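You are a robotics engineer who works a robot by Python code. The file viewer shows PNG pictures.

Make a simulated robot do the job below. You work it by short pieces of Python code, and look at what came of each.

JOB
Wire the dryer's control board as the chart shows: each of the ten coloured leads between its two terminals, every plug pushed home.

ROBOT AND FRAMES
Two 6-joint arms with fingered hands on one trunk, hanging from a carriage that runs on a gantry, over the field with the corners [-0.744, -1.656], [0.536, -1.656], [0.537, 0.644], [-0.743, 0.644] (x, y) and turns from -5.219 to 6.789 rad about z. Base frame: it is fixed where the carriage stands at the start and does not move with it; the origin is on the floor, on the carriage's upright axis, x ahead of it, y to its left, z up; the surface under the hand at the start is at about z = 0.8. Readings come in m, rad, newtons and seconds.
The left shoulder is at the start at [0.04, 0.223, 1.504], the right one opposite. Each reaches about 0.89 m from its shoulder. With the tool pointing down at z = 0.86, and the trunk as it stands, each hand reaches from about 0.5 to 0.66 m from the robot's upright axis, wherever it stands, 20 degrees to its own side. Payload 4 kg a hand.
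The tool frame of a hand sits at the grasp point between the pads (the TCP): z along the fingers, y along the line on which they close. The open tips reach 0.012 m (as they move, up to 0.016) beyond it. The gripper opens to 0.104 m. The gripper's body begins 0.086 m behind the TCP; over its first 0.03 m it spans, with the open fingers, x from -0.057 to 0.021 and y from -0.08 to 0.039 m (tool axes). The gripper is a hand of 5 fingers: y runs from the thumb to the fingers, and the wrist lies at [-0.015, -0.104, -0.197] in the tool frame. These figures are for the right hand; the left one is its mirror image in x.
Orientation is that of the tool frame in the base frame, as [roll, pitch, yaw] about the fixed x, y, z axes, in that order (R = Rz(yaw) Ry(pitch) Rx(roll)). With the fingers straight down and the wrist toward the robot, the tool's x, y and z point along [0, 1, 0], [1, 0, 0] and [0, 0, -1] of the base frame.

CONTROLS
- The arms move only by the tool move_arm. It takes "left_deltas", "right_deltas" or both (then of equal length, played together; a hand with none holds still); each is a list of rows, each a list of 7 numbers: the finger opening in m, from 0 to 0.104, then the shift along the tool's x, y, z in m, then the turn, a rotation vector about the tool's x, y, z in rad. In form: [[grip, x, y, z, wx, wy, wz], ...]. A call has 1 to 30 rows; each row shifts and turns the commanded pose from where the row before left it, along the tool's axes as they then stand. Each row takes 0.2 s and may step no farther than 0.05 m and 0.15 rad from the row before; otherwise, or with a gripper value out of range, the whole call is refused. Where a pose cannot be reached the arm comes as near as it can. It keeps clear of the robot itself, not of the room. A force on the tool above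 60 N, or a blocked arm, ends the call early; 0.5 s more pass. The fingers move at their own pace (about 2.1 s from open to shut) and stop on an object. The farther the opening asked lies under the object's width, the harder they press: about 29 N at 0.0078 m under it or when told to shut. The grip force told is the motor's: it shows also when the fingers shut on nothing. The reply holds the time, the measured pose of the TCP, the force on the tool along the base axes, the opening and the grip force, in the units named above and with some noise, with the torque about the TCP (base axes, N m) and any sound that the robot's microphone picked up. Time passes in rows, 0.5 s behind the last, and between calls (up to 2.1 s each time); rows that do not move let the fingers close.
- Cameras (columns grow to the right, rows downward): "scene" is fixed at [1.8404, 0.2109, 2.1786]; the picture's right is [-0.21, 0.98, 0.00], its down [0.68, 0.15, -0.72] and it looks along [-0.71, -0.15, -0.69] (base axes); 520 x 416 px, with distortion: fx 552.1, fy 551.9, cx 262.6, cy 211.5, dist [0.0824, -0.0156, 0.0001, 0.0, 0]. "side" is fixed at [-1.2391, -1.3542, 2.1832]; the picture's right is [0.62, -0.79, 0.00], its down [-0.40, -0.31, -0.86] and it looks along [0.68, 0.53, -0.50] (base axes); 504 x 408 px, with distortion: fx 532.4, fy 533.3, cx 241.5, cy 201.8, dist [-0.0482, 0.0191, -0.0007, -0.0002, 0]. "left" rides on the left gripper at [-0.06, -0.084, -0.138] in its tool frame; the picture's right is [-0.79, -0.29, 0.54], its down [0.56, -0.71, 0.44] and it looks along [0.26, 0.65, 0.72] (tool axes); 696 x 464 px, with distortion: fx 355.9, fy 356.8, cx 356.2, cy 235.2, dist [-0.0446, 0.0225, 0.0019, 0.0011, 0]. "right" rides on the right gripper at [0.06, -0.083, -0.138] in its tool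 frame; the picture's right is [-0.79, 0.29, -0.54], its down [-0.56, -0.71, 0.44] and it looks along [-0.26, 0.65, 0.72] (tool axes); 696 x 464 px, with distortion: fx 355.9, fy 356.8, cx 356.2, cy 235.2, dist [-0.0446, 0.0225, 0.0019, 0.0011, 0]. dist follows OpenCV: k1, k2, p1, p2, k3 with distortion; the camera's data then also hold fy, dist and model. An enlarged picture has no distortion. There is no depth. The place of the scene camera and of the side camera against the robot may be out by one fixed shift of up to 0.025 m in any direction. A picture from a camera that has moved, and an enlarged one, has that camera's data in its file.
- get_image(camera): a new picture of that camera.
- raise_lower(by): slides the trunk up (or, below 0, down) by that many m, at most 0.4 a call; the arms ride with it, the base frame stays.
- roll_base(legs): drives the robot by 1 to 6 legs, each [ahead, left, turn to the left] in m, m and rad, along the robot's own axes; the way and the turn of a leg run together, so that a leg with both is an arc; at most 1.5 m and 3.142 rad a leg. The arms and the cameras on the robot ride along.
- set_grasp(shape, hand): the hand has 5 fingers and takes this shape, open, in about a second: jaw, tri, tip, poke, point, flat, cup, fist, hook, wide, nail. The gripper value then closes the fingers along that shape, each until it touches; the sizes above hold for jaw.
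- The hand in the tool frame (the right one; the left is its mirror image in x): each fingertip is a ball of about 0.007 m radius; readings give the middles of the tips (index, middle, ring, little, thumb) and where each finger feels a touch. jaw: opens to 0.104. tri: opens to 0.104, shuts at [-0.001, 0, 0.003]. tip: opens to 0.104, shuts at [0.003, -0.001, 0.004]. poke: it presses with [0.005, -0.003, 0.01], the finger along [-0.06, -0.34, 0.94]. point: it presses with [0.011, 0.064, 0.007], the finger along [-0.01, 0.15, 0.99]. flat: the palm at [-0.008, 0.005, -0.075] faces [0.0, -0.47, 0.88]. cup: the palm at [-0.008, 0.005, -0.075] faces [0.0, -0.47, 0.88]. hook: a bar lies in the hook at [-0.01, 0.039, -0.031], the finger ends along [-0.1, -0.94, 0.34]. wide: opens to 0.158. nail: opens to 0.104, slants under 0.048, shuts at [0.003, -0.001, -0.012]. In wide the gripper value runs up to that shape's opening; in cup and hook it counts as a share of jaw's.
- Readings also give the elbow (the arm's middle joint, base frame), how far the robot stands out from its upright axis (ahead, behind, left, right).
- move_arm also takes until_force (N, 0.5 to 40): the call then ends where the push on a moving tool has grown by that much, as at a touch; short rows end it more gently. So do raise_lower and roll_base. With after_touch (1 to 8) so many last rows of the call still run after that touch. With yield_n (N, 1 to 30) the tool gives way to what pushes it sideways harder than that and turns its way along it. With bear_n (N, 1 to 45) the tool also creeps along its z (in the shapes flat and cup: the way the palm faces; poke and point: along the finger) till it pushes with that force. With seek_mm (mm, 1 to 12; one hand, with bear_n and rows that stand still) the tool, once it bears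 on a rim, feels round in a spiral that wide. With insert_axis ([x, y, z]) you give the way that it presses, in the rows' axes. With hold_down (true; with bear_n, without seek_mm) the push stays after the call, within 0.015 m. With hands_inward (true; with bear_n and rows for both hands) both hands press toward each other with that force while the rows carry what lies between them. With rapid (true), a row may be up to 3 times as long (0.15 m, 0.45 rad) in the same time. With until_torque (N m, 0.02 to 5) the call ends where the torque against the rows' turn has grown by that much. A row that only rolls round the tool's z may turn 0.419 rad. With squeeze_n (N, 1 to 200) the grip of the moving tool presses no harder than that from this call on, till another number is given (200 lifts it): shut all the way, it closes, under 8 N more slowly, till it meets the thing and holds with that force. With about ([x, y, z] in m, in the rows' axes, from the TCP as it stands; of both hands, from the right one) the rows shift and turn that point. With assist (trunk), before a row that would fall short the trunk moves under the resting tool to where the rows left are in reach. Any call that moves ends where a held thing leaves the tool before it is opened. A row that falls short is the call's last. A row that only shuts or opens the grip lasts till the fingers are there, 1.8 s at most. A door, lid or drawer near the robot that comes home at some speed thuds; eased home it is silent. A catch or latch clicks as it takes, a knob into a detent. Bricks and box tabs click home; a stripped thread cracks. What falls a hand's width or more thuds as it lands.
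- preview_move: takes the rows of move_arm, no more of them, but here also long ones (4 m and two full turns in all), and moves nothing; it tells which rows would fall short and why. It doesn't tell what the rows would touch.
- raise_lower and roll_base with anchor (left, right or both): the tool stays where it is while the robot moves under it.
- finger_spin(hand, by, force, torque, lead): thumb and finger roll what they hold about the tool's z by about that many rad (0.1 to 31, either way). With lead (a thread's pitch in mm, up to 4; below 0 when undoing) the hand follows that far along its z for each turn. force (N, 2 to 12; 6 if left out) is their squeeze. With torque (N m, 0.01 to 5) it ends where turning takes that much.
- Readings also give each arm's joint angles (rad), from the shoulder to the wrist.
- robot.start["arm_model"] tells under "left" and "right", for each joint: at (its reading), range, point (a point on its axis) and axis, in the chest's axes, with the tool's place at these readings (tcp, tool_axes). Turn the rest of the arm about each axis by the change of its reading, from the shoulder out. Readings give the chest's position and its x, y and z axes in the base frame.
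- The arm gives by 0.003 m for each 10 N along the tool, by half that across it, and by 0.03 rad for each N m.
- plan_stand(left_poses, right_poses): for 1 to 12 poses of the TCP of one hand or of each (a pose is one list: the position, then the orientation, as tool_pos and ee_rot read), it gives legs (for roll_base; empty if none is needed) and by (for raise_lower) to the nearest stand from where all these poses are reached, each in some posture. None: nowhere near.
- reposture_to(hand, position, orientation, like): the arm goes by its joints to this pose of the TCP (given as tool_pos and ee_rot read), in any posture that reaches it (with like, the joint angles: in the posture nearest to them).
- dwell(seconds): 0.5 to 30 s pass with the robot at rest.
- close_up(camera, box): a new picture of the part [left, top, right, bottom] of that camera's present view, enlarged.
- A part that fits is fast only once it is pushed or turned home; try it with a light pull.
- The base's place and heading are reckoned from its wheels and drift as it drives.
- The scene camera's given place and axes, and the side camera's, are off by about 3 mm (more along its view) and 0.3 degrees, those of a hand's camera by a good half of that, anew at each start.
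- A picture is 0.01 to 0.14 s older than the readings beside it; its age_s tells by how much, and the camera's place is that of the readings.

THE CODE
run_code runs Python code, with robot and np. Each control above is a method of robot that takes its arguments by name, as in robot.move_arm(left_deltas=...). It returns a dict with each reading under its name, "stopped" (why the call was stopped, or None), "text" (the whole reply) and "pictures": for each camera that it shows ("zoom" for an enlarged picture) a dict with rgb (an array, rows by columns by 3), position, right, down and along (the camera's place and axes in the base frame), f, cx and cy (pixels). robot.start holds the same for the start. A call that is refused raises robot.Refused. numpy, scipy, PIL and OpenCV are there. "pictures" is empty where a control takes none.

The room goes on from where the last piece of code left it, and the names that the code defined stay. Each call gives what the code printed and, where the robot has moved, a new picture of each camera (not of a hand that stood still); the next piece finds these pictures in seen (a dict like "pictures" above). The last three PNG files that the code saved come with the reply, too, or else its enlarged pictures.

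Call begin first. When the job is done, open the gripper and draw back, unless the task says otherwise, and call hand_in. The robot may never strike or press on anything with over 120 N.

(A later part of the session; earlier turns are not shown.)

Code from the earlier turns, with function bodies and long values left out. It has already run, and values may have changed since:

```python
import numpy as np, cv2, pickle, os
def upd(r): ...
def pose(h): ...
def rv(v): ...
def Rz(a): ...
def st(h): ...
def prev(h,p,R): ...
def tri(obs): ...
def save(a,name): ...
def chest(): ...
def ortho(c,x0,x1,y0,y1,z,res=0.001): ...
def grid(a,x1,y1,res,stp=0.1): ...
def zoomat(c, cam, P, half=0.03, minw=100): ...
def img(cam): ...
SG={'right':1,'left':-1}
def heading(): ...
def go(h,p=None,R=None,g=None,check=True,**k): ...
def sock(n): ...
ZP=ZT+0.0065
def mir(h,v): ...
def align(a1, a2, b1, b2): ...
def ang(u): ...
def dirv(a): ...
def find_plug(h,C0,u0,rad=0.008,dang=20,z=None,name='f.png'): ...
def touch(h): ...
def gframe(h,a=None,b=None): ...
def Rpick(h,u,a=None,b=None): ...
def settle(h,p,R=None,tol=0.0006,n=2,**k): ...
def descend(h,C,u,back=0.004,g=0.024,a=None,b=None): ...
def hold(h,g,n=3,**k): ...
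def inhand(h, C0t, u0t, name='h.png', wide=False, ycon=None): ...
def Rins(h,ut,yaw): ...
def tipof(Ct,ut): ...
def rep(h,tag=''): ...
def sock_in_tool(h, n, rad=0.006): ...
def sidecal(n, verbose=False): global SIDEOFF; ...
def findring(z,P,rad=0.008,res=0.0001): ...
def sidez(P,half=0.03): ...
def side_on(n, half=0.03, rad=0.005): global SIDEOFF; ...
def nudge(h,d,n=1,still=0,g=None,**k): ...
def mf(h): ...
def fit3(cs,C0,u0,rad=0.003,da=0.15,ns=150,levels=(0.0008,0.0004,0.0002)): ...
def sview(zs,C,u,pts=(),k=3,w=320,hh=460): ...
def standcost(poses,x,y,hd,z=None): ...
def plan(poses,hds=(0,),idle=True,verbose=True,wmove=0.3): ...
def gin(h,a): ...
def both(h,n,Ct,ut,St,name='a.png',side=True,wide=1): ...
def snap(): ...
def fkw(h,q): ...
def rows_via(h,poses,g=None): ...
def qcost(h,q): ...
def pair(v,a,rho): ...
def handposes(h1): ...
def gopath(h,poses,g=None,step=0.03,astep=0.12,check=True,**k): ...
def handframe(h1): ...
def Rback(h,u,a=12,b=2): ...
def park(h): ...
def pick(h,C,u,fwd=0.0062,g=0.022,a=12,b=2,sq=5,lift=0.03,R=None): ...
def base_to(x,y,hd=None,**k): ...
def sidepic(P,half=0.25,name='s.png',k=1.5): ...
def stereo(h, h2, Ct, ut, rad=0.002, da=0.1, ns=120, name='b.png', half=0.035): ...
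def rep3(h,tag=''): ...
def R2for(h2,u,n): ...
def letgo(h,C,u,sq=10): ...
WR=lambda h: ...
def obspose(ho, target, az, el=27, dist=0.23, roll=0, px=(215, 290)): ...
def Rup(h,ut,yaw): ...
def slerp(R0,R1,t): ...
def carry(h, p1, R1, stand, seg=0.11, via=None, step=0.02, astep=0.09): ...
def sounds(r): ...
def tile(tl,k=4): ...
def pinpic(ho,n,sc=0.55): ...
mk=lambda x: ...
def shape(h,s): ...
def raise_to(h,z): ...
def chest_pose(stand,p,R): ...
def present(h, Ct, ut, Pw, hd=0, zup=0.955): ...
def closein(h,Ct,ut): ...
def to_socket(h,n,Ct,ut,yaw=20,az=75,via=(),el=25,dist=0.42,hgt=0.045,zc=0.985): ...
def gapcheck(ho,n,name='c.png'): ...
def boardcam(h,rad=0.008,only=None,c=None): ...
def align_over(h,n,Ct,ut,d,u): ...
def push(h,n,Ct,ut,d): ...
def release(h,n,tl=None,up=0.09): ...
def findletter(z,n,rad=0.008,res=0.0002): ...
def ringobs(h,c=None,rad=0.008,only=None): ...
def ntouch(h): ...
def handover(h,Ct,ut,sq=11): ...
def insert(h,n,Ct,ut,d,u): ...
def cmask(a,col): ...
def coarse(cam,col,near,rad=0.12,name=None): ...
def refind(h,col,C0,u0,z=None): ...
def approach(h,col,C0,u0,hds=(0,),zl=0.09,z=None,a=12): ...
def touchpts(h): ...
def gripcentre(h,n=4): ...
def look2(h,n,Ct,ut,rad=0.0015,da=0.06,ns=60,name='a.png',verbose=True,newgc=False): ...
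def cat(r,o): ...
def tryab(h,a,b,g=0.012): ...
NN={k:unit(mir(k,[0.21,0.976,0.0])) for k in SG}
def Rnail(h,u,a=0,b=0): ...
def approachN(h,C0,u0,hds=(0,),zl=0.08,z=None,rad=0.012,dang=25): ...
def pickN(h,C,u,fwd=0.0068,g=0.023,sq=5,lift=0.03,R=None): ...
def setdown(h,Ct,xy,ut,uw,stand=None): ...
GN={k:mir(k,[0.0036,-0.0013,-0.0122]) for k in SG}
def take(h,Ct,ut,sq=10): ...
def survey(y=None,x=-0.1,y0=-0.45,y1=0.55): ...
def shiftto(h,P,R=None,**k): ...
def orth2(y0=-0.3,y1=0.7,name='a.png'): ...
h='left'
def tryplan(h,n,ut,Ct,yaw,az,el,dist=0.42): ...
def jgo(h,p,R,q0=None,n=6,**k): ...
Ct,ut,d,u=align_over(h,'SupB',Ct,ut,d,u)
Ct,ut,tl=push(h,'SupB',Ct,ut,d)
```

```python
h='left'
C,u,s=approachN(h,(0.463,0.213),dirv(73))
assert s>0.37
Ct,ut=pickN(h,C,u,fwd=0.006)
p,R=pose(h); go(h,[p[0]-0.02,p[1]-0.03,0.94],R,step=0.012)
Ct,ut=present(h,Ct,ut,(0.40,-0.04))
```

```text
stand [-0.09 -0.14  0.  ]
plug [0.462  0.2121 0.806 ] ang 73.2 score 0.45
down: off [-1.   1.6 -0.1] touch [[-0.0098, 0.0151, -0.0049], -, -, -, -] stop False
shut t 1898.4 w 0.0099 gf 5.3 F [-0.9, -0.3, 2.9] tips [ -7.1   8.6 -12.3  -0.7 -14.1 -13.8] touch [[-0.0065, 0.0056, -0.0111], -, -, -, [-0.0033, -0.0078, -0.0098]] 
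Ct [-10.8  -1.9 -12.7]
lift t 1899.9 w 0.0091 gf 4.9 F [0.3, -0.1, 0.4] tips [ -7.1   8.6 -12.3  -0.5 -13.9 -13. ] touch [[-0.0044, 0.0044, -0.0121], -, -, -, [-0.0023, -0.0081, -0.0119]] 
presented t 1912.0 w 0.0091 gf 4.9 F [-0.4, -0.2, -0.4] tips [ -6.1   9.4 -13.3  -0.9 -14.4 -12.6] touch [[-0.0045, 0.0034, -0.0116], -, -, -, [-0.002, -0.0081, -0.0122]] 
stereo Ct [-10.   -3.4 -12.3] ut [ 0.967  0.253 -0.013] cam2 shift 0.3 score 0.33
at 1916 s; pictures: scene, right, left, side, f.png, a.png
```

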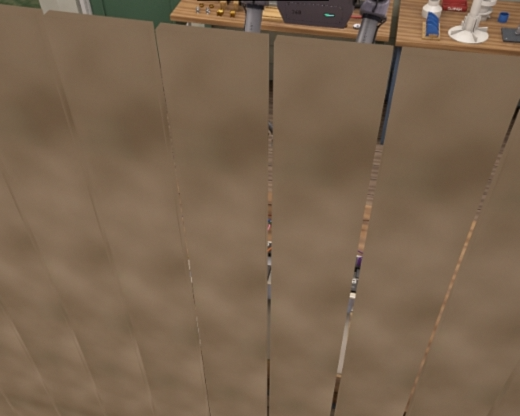

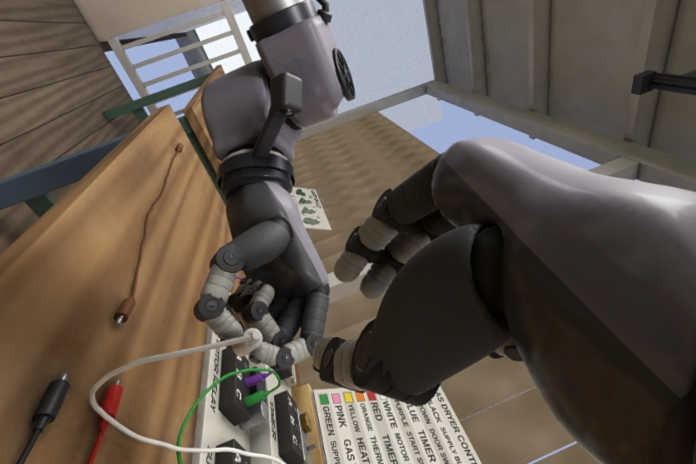

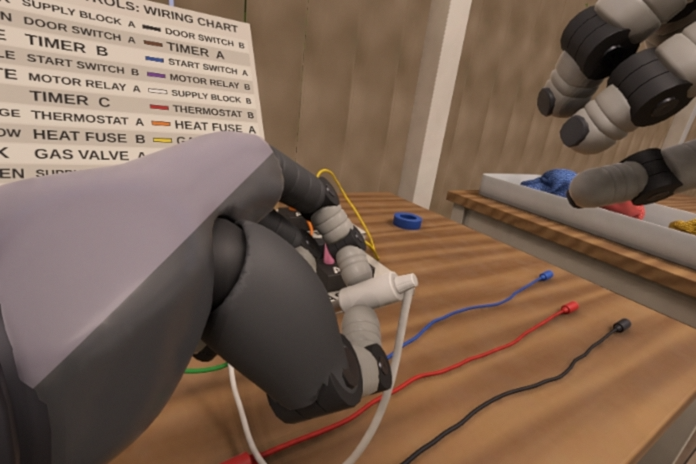

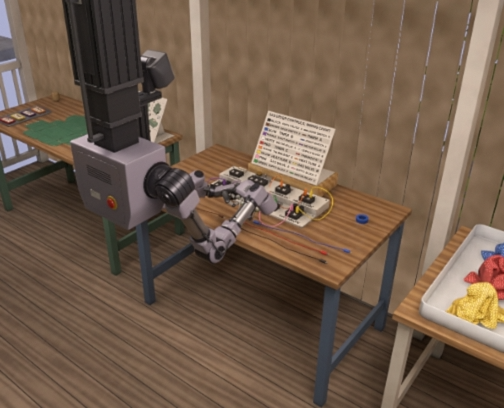

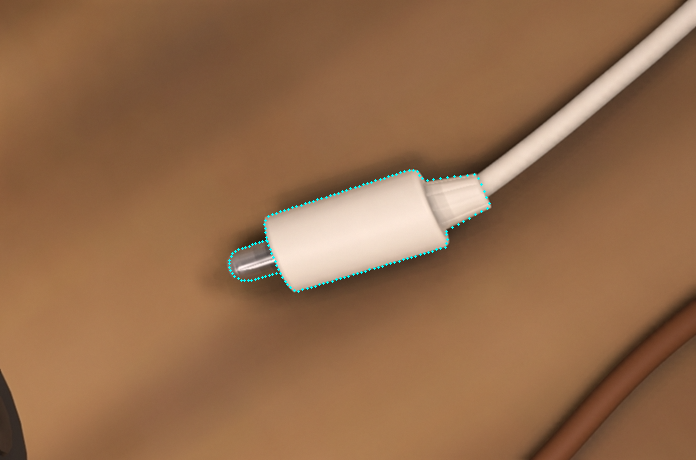

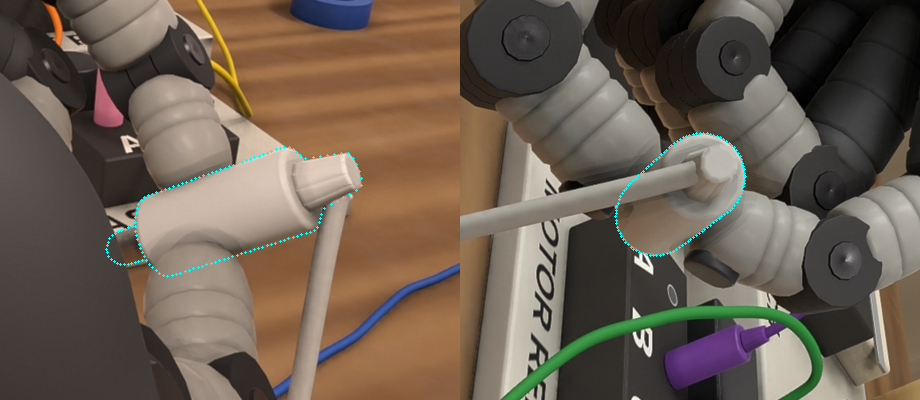

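```python
Ct,ut=handover(h,Ct,ut); h='right'
tryplan(h,'RelayA',ut,Ct,6,68,26)
Ct,ut,d,u=to_socket(h,'RelayA',Ct,ut,yaw=6,az=68,el=26,via=[(0.50,0.13,1.0)],zc=1.0)
```

```text
stereo Ct [ -9.8  -3.1 -11.7] ut [ 0.968  0.252 -0.014] cam2 shift 1.0 score 0.29
pinch ahead 5.6, take behind 9.0 w 0.009
in [-0.7  1.1  1.3] None
shut t 1924.2 w 0.0024 gf 5.8 F [-0.1, -1.2, 0.0] tips [  6.5   9.3   4.8 -10.    5.7   3.   -0.8 -13.4   3.1] touch [[0.0047, 0.0038, 0.0051], [-0.0051, 0.0025, 0.0029], -, -, [0.0, -0.0067, 0.0041]] 
held t 1930.2 w 0.0028 gf 7.7 F [0.3, -0.3, -0.7] tips [  5.7   7.8   4.4  -9.7   5.4   3.1  -0.2 -12.5   2.4] touch [[0.0037, 0.0046, 0.0043], [-0.0051, 0.0025, 0.003], -, -, [-0.0002, -0.0078, 0.0031]] 
stereo Ct [ 0.3 -0.4 11.6] ut [-0.092 -0.076  0.993] cam2 shift 0.7 score 0.21
6 68 26 [-0.02  0.39  0.  ] cost 0.18 [array([ 0.53, -0.04,  1.26,  0.12, -1.08, -0.09]), array([ 0.5 , -0.04,  1.18,  1.18, -1.07, -0.58])] [0.61 0.42 0.94]
 t 1951.2 w 0.0037 gf 7.6 F [-0.6, 0.0, 0.4] tips [  5.2   9.3   4.5  -9.7   5.4   3.1  -0.8 -12.3   3.3] touch [[0.0039, 0.0054, 0.0042], [-0.0052, 0.0028, 0.0034], -, -, [0.0004, -0.0064, 0.0033]] 
locate 11 OFF mm/mrad [ 0.0572 -0.176   0.4218 -0.1491] rms 0.11
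grip centre [ 0.4 -0.5  3.4]
look 8 11 axis [0.026 0.008] tip->socket [  0.4  -0.1 -45.5] Ct [-1.  -0.3 12.3] score 0.25 pen 0.005
at 1953 s; pictures: scene, right, left, side, b.png, a.png
```

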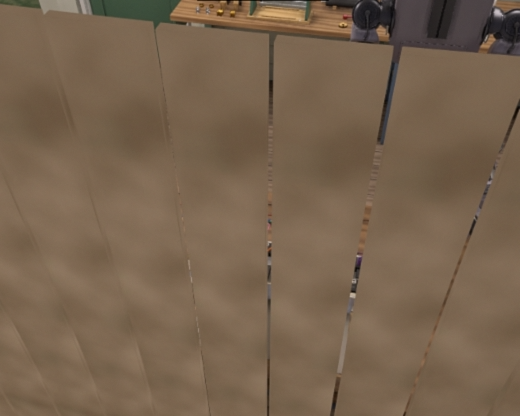

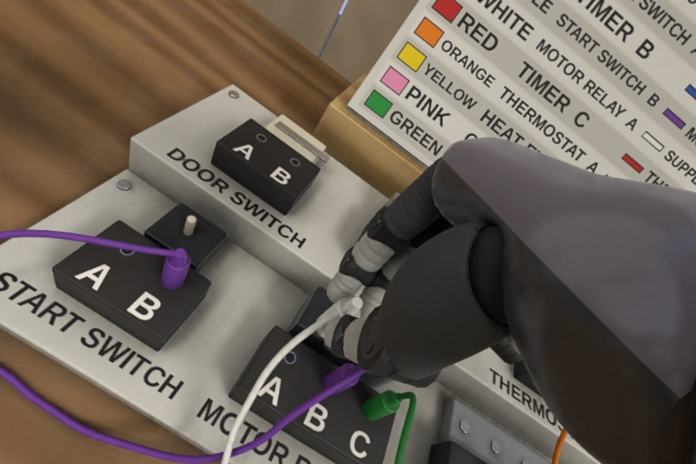

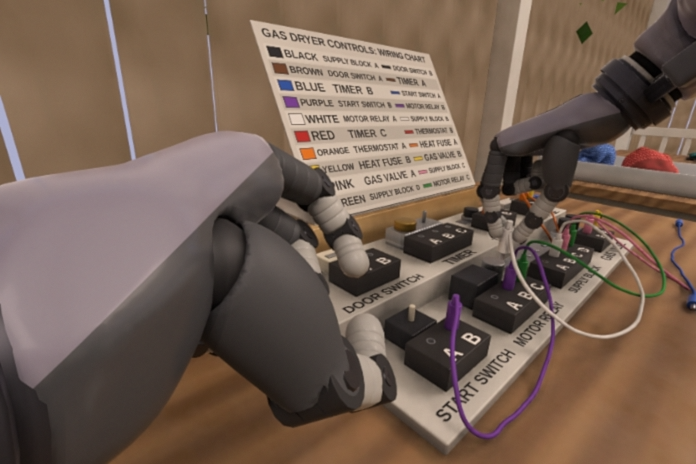

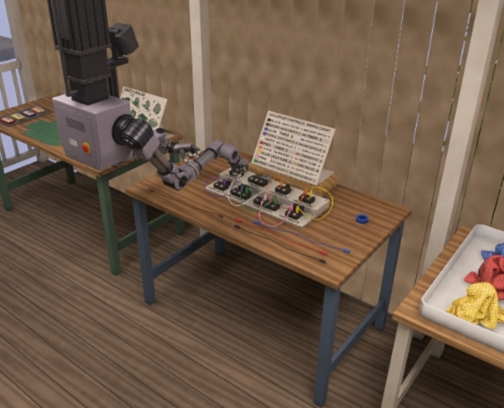

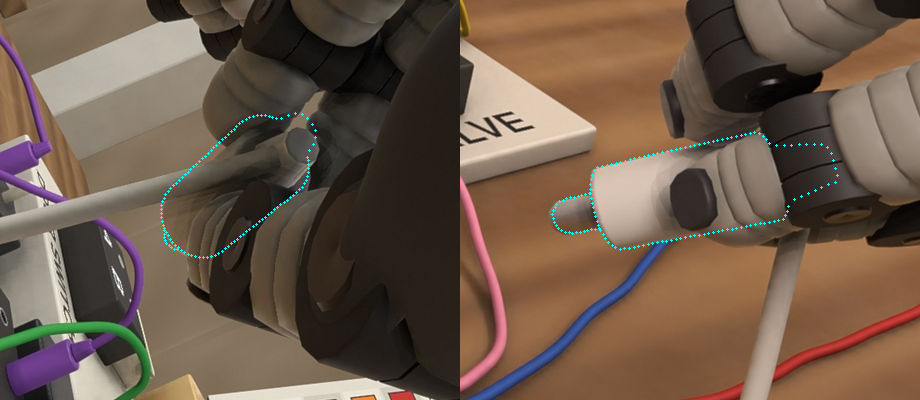

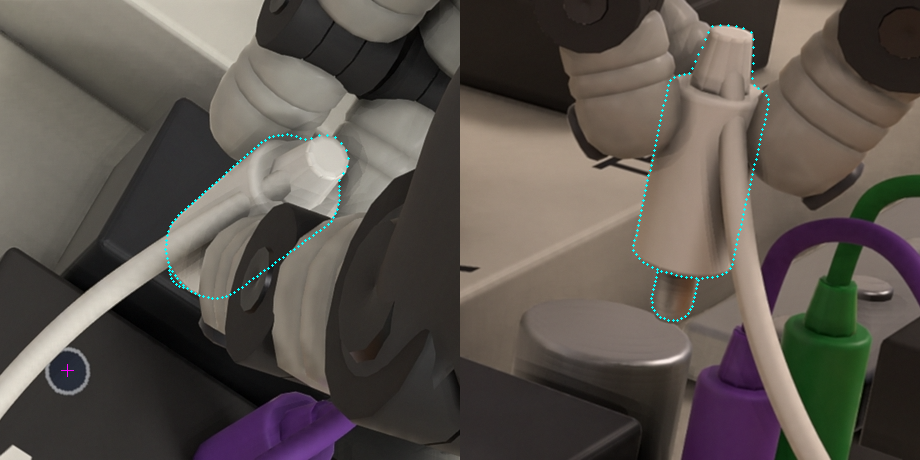

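```python
Ct,ut,d,u=align_over(h,'RelayA',Ct,ut,d,u)
```

```text
look 8 11 axis [-0.002  0.01 ] tip->socket [  0.6  -0.1 -19.6] Ct [-1.1 -0.3 12.5] score 0.31 pen 0.006
look 9 11 axis [-0.002  0.012] tip->socket [-0.7  0.8 -6.5] Ct [-1.  -0.3 12.5] score 0.35 pen 0.006
look 9 11 axis [0.001 0.004] tip->socket [ 0.4  0.3 -5.3] Ct [-1.  -0.4 12.4] score 0.36 pen 0.005
at 1956 s; pictures: scene, right, side, a.png
```

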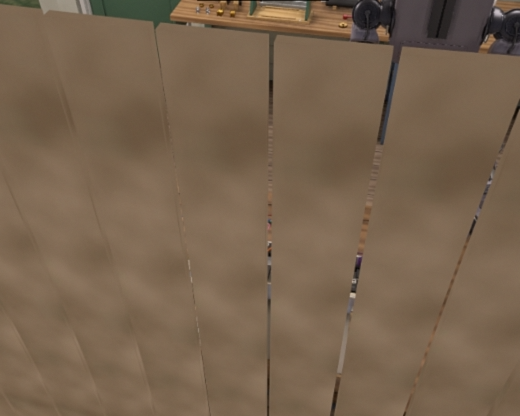

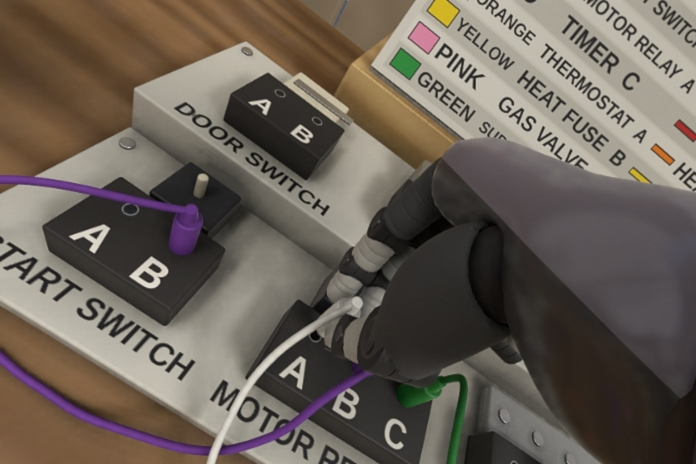

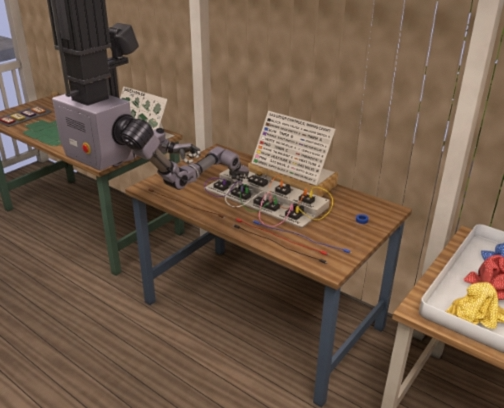

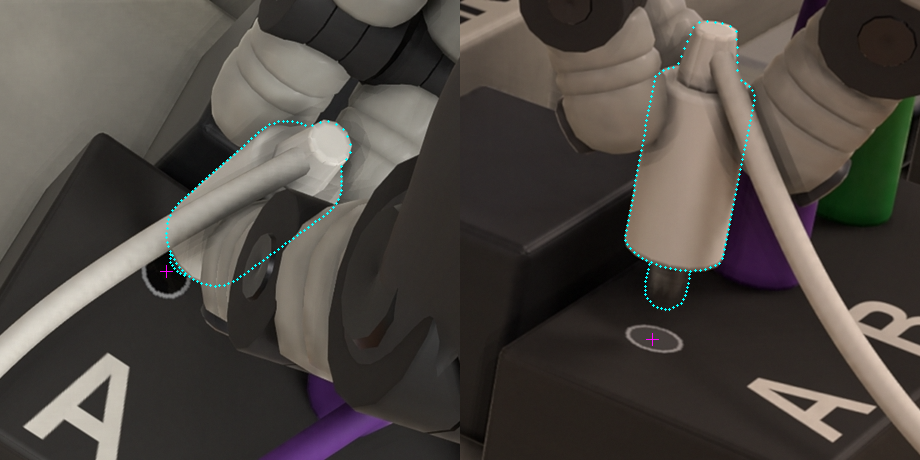

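```python
Ct,ut,tl=push(h,'RelayA',Ct,ut,d); release(h,'RelayA',tl)
```

```text
look 10 10 axis [-0.048  0.016] tip->socket [ 0.4 -0.4  1.6] Ct [-0.6 -0.4 12.3] score 0.35 pen 0.008
   F [-0.47  0.06  3.11]
look 9 10 axis [-0.08   0.003] tip->socket [ 0.3 -0.2  4. ] Ct [-0.5 -0.2 11.9] score 0.34 pen 0.014
   F [-0.71  0.28  8.52]
Fz 1.4 3.1 3.9 4.9 5.3 6.6 7.2 8.5 8.1 9.8 10.8 11.8 11.9 9.2 SNAP F [0.71 0.5  9.22]
seated at [-1.89  0.48 12.89]
eased [ 2.06 -0.32  2.82]
gap -0.3 mm, lean 0.7 deg, score 0.45, rings 14
at 1982 s; pictures: scene, right, side, a.png, b.png
```

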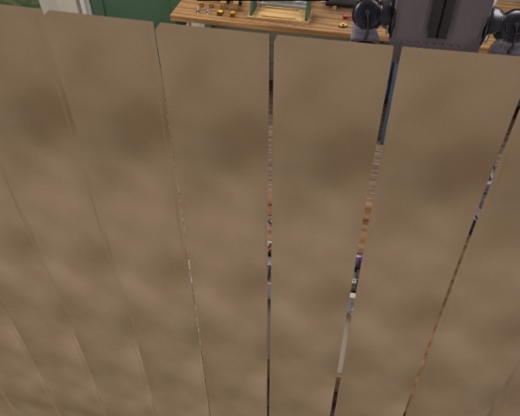

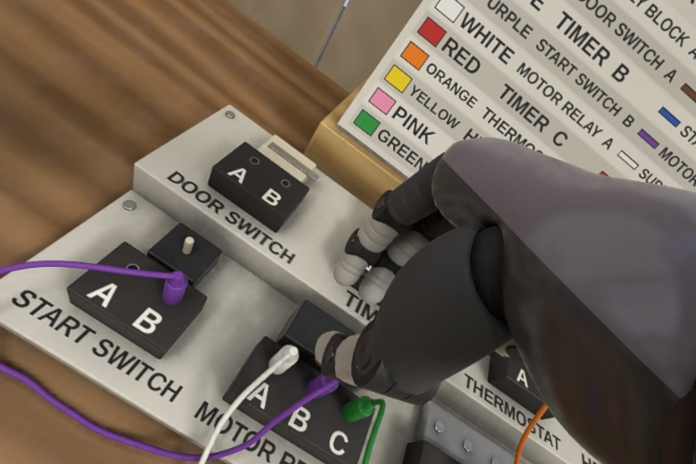

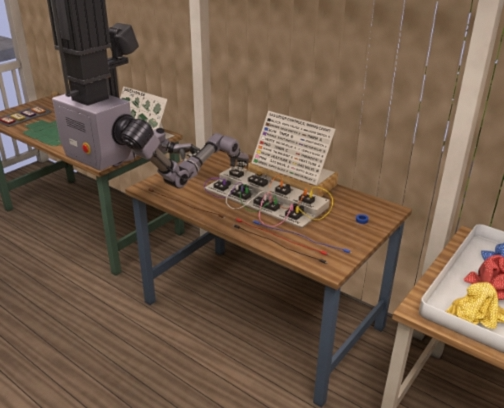

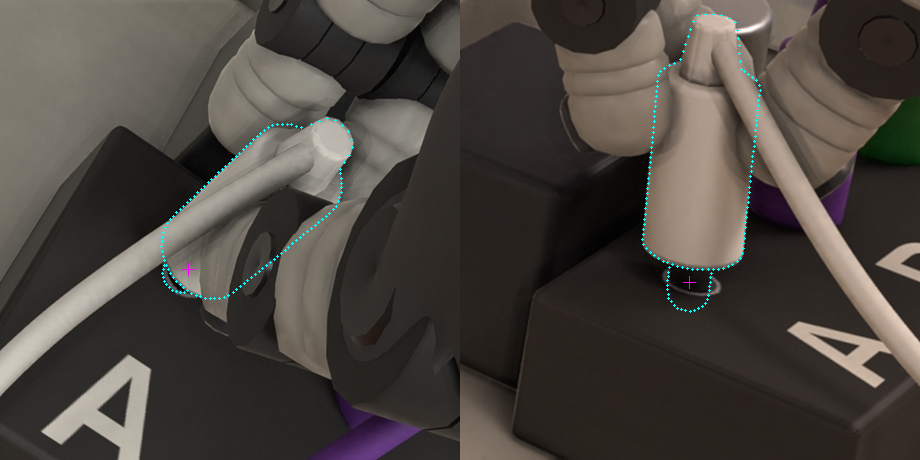

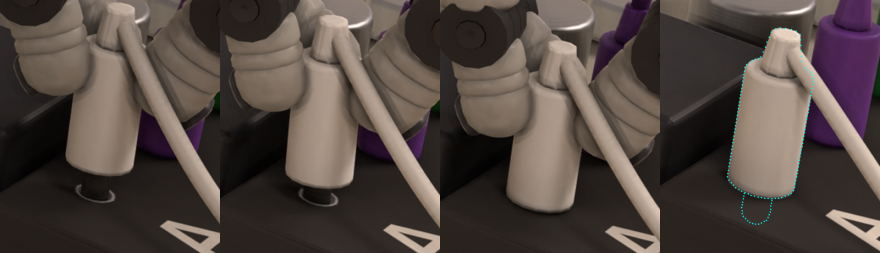

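```python
survey(-0.2,-0.1,y0=-0.65,y1=0.35)
```

```text
at 1994 s; pictures: scene, right, left, side, a.png
```

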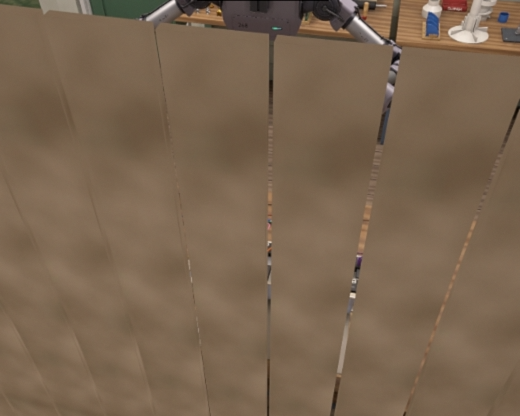

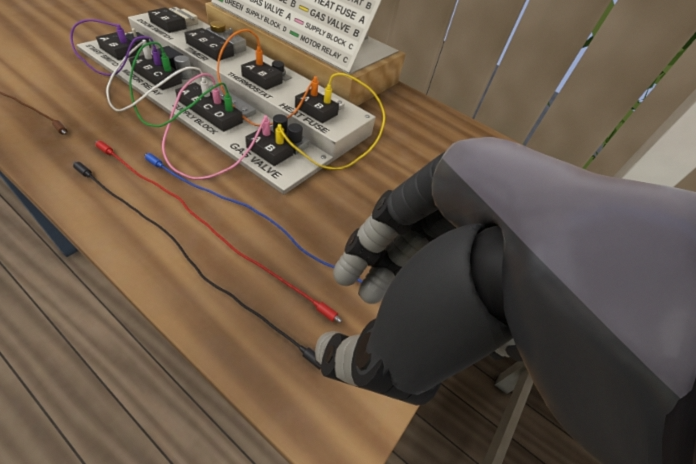

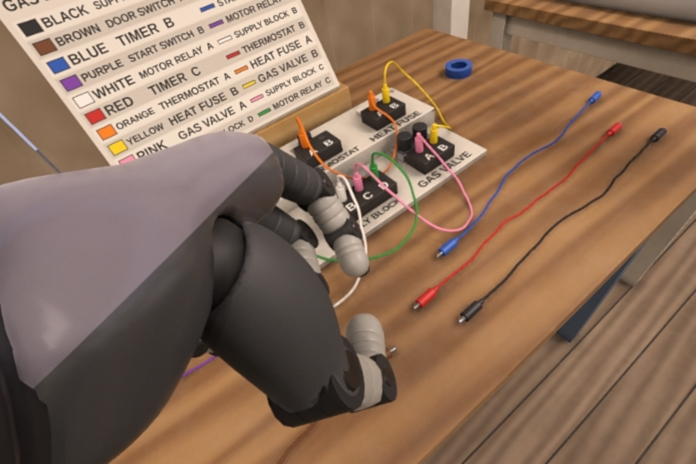

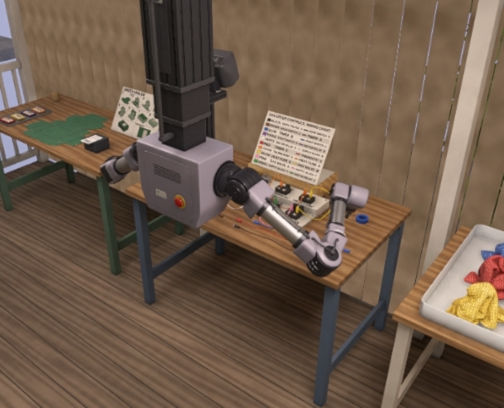

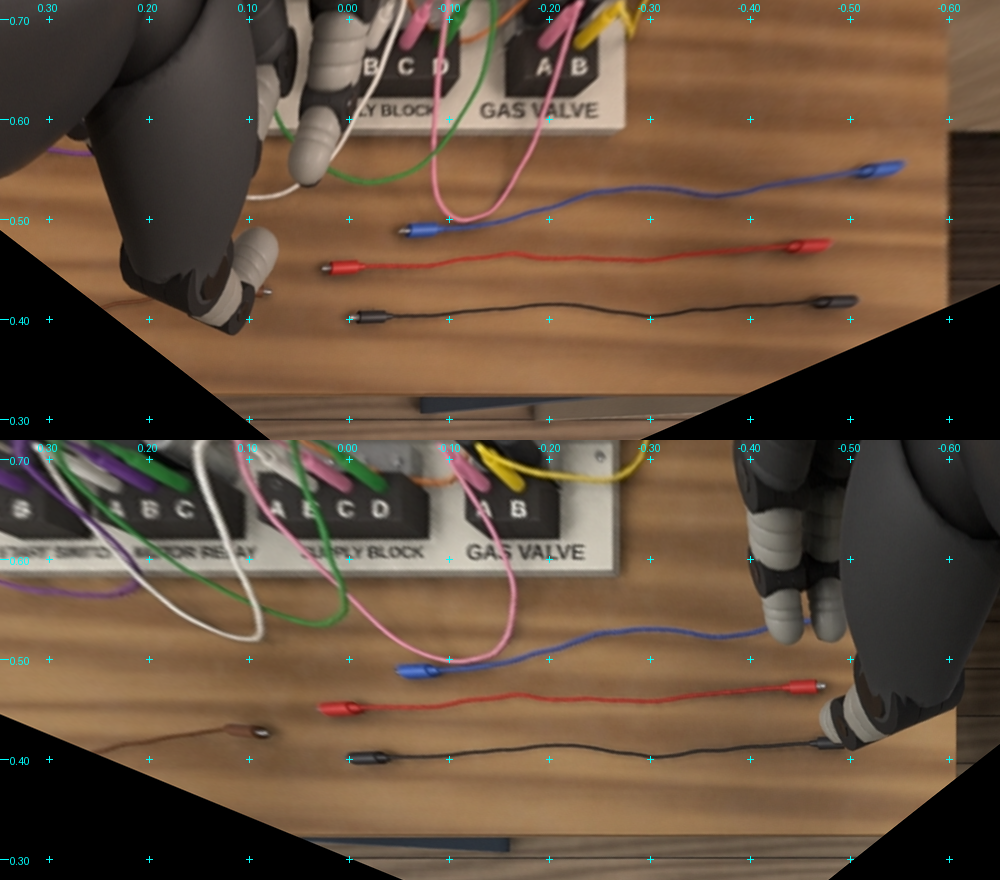

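```python
src='''
def shiftto(h,P,R=None,**k):
    c=chest()[0]; p,R0=pose(h); P=np.array(P,float)
    carry(h,P,R0 if R is None else R,(c[0]+P[0]-p[0],min(0.62,c[1]+P[1]-p[1]),heading()),**k)
def orth2(y0=-0.3,y1=0.7,name='a.png'):
    save(np.vstack([grid(ortho(img(k),0.28,0.72,y0,y1,ZP,0.001),0.72,y1,0.001) for k in ('left','right')]),name)
def hang(h,xy):
    p,R=pose(h); go(h,[p[0]+0.3*(xy[0]-p[0]),p[1]+0.2*(xy[1]-p[1]),0.95],R,step=0.012)
    go(h,[xy[0],xy[1],1.10],R,step=0.01)
    for i in range(2): upd(robot.raise_lower(by=0.095))
    go(h,[xy[0],xy[1],1.31],R,step=0.008); upd(robot.dwell(seconds=2)); rep(h); print(chest()[0],pose(h)[0])
'''
exec(src); open('lib42.py','w').write(src)
h='right'
C,u,s=approachN(h,(0.549,-0.533),dirv(-80))
assert s>0.42
Ct,ut=pickN(h,C,u,fwd=0.006)
hang(h,(0.50,-0.41))
```

```text
stand [ 0.01 -0.16  0.  ]
plug [ 0.5494 -0.525   0.806 ] ang -83.5 score 0.52
down: off [-0.9 -1.5  0.9] touch [[0.0097, 0.0161, -0.0056], -, -, -, -] stop True
shut t 2016.5 w 0.0091 gf 5.0 F [-1.1, 0.4, 3.5] tips [  7.7   8.4 -12.2   0.  -14.5 -13.6] touch [[0.0065, 0.0048, -0.0107], -, -, -, [0.0026, -0.0088, -0.0098]] 
Ct [ 10.5  -2.6 -12.5]
lift t 2018.0 w 0.0084 gf 5.1 F [0.0, 0.0, 1.2] tips [  7.7   8.4 -12.2   0.3 -13.9 -12.7] touch [[0.0045, 0.004, -0.0122], -, -, -, [0.002, -0.0078, -0.0135]] 
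 t 2032.4 w 0.0087 gf 5.3 F [-0.4, -0.4, -0.2] tips [  6.6   9.4 -12.4   0.9 -13.8 -14.4] touch [[0.0052, 0.0035, -0.0116], -, -, -, [0.0016, -0.0076, -0.0135]] 
[ 0.0039 -0.1529  1.5428] [ 0.5017 -0.4095  1.3111]
at 2033 s; pictures: scene, right, left, side, f.png
```

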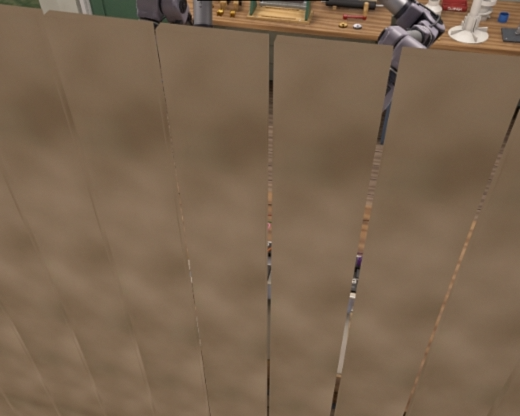

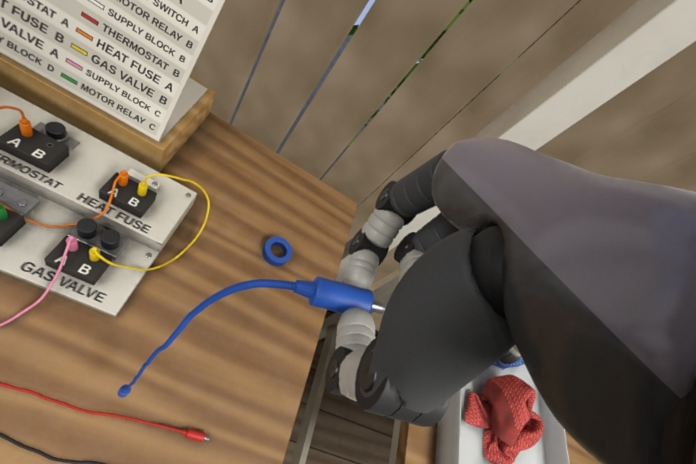

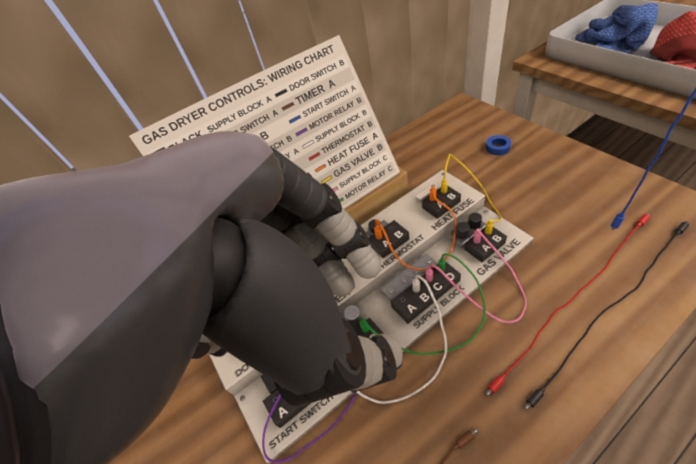

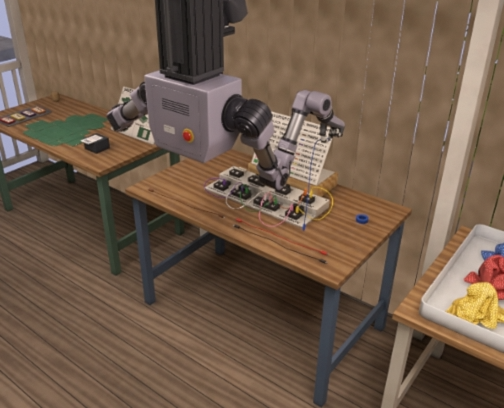

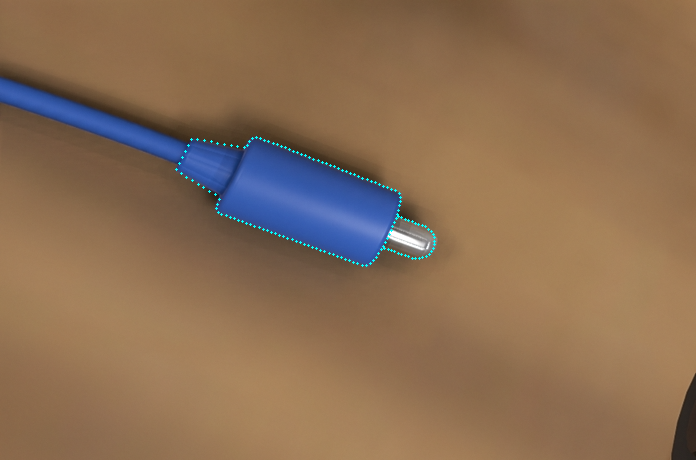

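```python
T,e=tri([(seen['right'],(124,391)),(seen['left'],(618,221))]); p,R=pose(h); off=T-p; print(T,e,off)
c=chest()[0]; base_to(c[0]-0.08,c[1]); base_to(c[0]-0.08,0.61)
upd(robot.dwell(seconds=3)); print(pose(h)[0],chest()[0]); rep(h)
R1=Rz(15)@pose(h)[1]
print(prev(h,[0.49,0.40,1.28],R1)); print(prev(h,[0.49,0.37,1.28],pose(h)[1]))
```

```text
[ 0.4893 -0.3356  0.8857] [0.0007 0.0007] [-0.0124  0.0739 -0.4254]
[0.4188 0.3478 1.3122] [-0.0744  0.6089  1.5437]
 t 2044.1 w 0.0089 gf 5.0 F [-0.4, -0.9, -0.5] tips [  6.6   9.4 -12.4   0.5 -13.6 -12.7] touch [[0.0051, 0.0039, -0.0118], -, -, -, [0.0021, -0.008, -0.0133]] 
every row is in reach
right fingertips at the last pose, as now bent (base frame): [[0.499, 0.408, 1.292], [0.491, 0.389, 1.337], [0.49, 0.372, 1.344], [0.49, 0.356, 1.349], [0.477, 0.398, 1.293]]
every row is in reach
right fingertips at the last pose, as now bent (base frame): [[0.501, 0.376, 1.292], [0.488, 0.36, 1.337], [0.483, 0.343, 1.344], [0.478, 0.328, 1.349], [0.477, 0.371, 1.293]]
at 2044 s; pictures: scene, right, left, side
```

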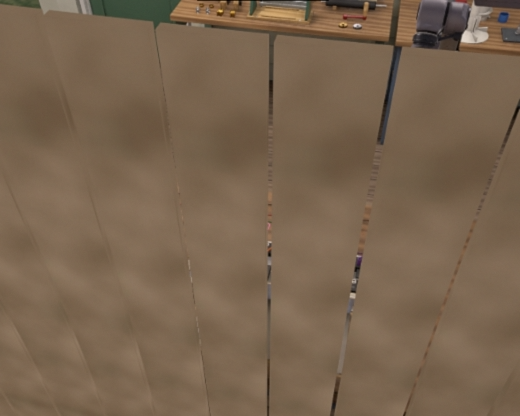

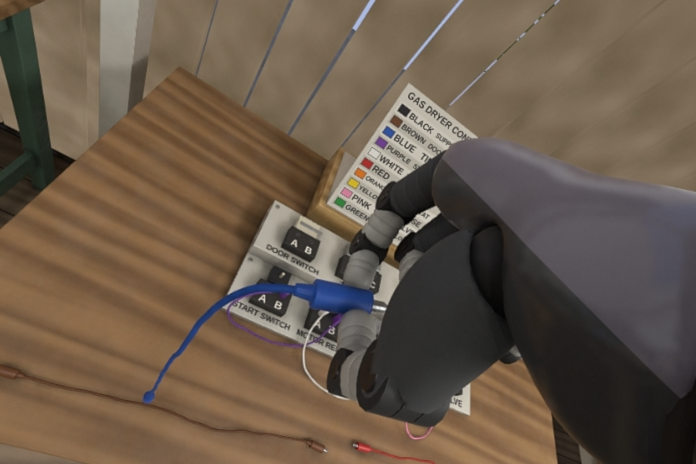

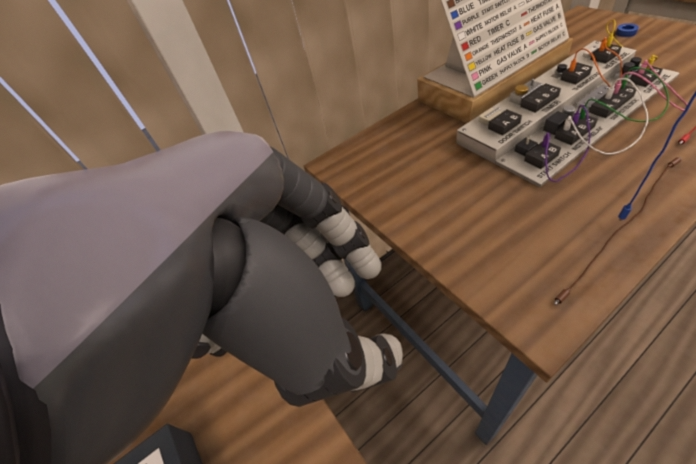

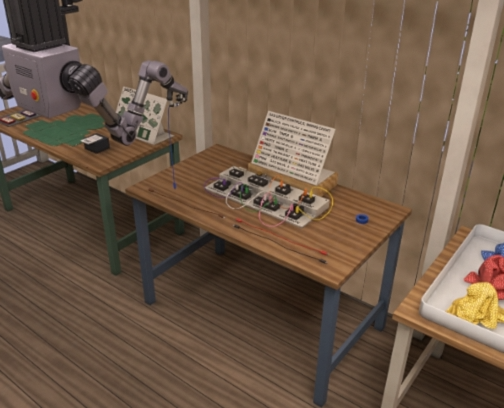

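```python
src='''
def land(h,x,y,z0,sg=-1):
    # hanging lead: the head starts over (x,y), drifts along sg*y while it sinks
    p,R=pose(h); go(h,[x,y,z0+0.025],R,step=0.006); upd(robot.dwell(seconds=3))
    gopath(h,[(np.array([x,y+sg*0.03,z0+0.008]),R),(np.array([x,y+sg*0.14,z0-0.018]),R)],step=0.005)
def lower(h,x,y,z0,sg=-1):
    shiftto(h,[x,y+sg*0.19,z0-0.05],step=0.01)
    upd(robot.raise_lower(by=-0.06)); shiftto(h,[x,y+sg*0.26,pose(h)[0][2]-0.015],step=0.01)
    upd(robot.raise_lower(by=-0.07)); shiftto(h,[x,y+sg*0.32,pose(h)[0][2]-0.015],step=0.01)
    upd(robot.raise_lower(by=float(1.355-chest()[0][2]))); print(chest()[0],pose(h)[0])
def pitched(h,Ct,ut,deg=18):
    n=NN[h]; Q=rv(n*np.radians(-deg*SG[h])); return GN[h]+Q@(Ct-GN[h]),Q@ut
'''
exec(src); open('lib43.py','w').write(src)
print(pitched(h,Ct,ut))
land(h,0.49,0.36,1.247)
c=img('left'); save(zoomat(c,'left',np.array([0.48,0.34,0.82]),0.08)['rgb'],'c.png')
```

```text
(array([ 0.0103, -0.0026, -0.0103]), array([-0.9266,  0.2004, -0.3182]))
at 2062 s; pictures: scene, right, side, c.png
```

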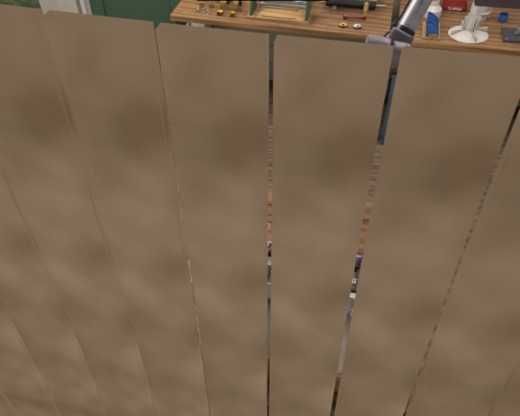

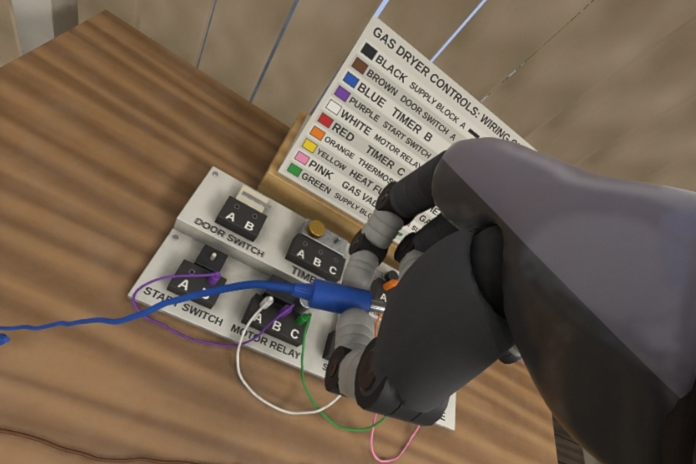

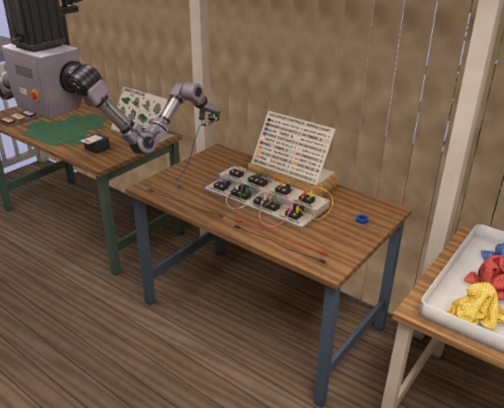

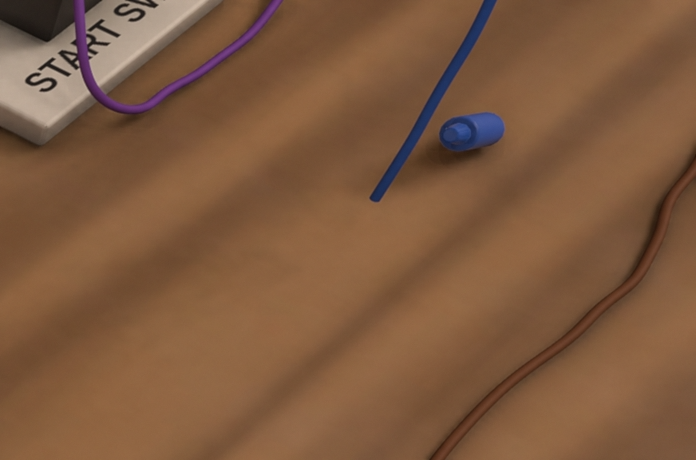

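```python
tl=[]
for i in range(4):
    c=img('left'); tl.append(zoomat(c,'left',np.array([0.48,0.36,0.82]),0.13)['rgb']); r=upd(robot.dwell(seconds=1.7)); print(sounds(r)); rep(h)
save(tile(tl,2),'c.png')
```

```text
[]
 t 2066.3 w 0.0082 gf 4.8 F [0.8, 0.5, -0.1] tips [  6.6   9.8 -13.1   1.1 -13.5 -12.4] touch [[0.0049, 0.0039, -0.0104], -, -, -, [0.0024, -0.0075, -0.0119]] 
[]
 t 2068.6 w 0.0086 gf 4.9 F [-0.1, 0.6, -0.2] tips [  6.6   9.8 -13.1   1.3 -14.2 -13.6] touch [[0.0064, 0.0049, -0.0103], -, -, -, [0.0017, -0.0086, -0.0126]] 
[]
 t 2070.9 w 0.0086 gf 4.9 F [-0.7, -0.3, -0.3] tips [  6.6   9.8 -13.1   1.3 -14.2 -13.6] touch [[0.0054, 0.0035, -0.0109], -, -, -, [0.0019, -0.0081, -0.0129]] 
[]
 t 2073.1 w 0.0079 gf 4.6 F [0.1, -0.3, -0.5] tips [  6.6   9.8 -13.1   0.3 -13.6 -12.5] touch [[0.0052, 0.0039, -0.0113], -, -, -, [0.002, -0.0079, -0.012]]
at 2073 s; pictures: scene, side, c.png
```

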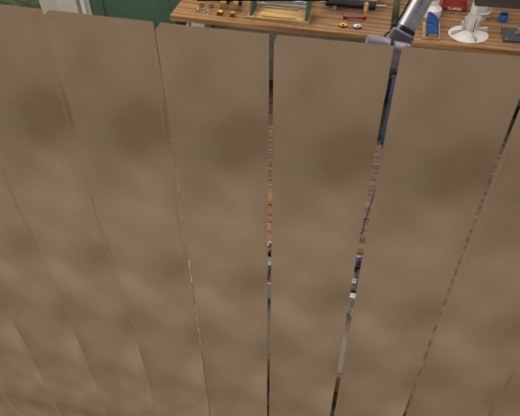

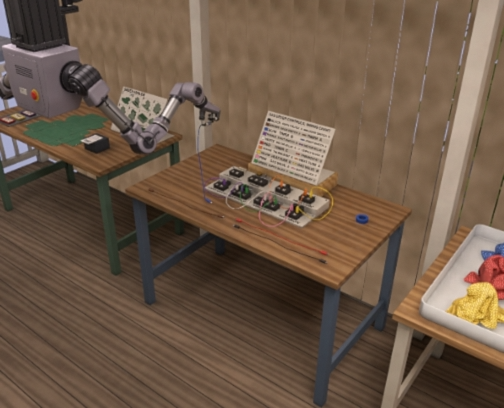

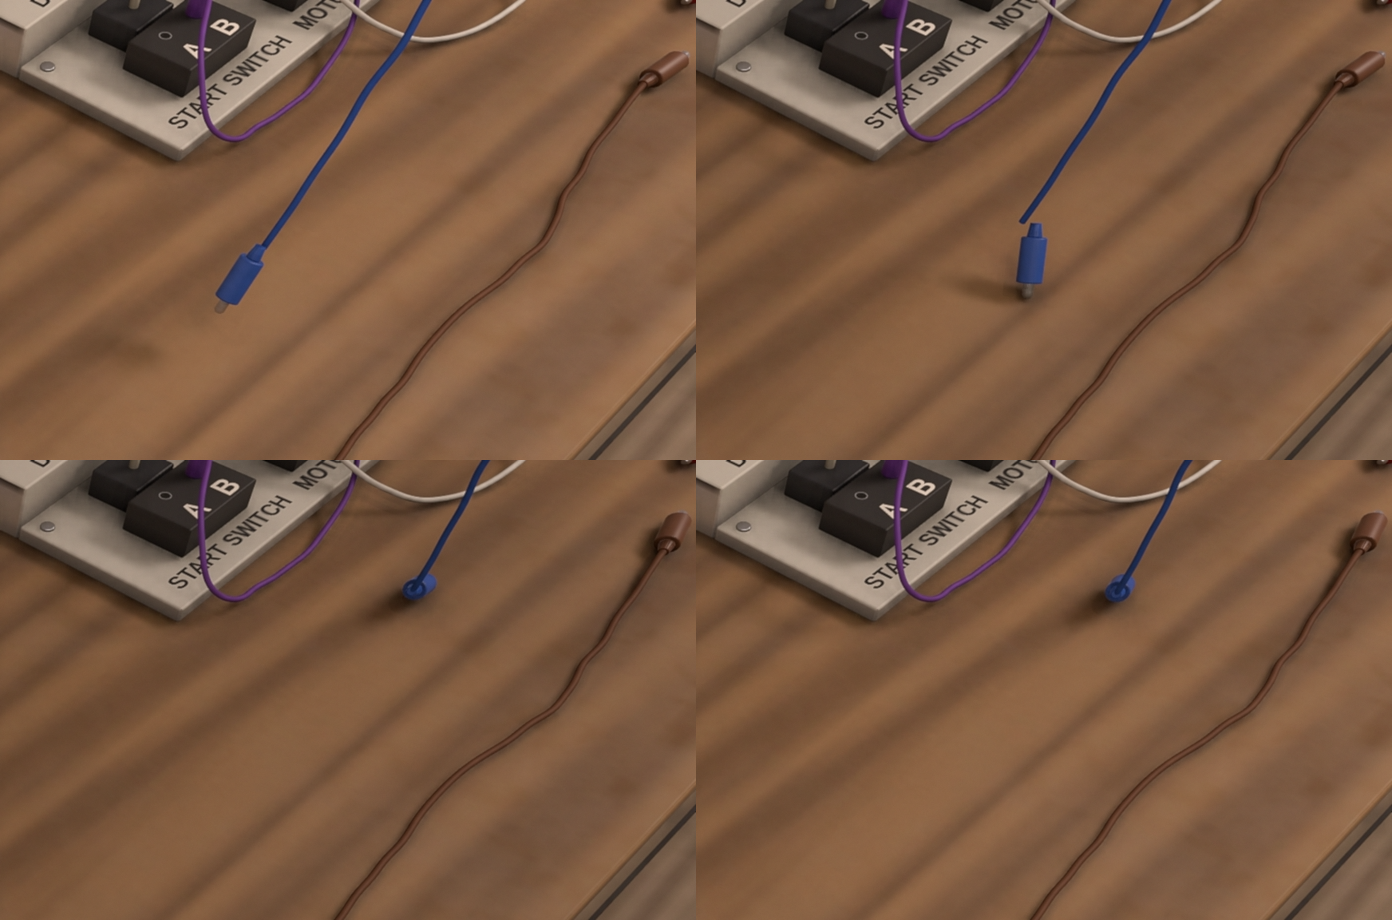

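```python
z0=1.247; p,R=pose(h)
go(h,[0.49,0.37,z0-0.008],R,step=0.006)
go(h,[0.49,0.365,z0+0.012],R,step=0.002); upd(robot.dwell(seconds=2))
tl=[zoomat(img('left'),'left',np.array([0.48,0.36,0.82]),0.1)['rgb']]
gopath(h,[(np.array([0.49,0.34,z0+0.006]),R),(np.array([0.49,0.23,z0-0.016]),R)],step=0.004)
tl.append(zoomat(img('left'),'left',np.array([0.48,0.36,0.82]),0.1)['rgb']); save(np.hstack(tl),'c.png')
```

```text
at 2096 s; pictures: scene, right, side, c.png
```

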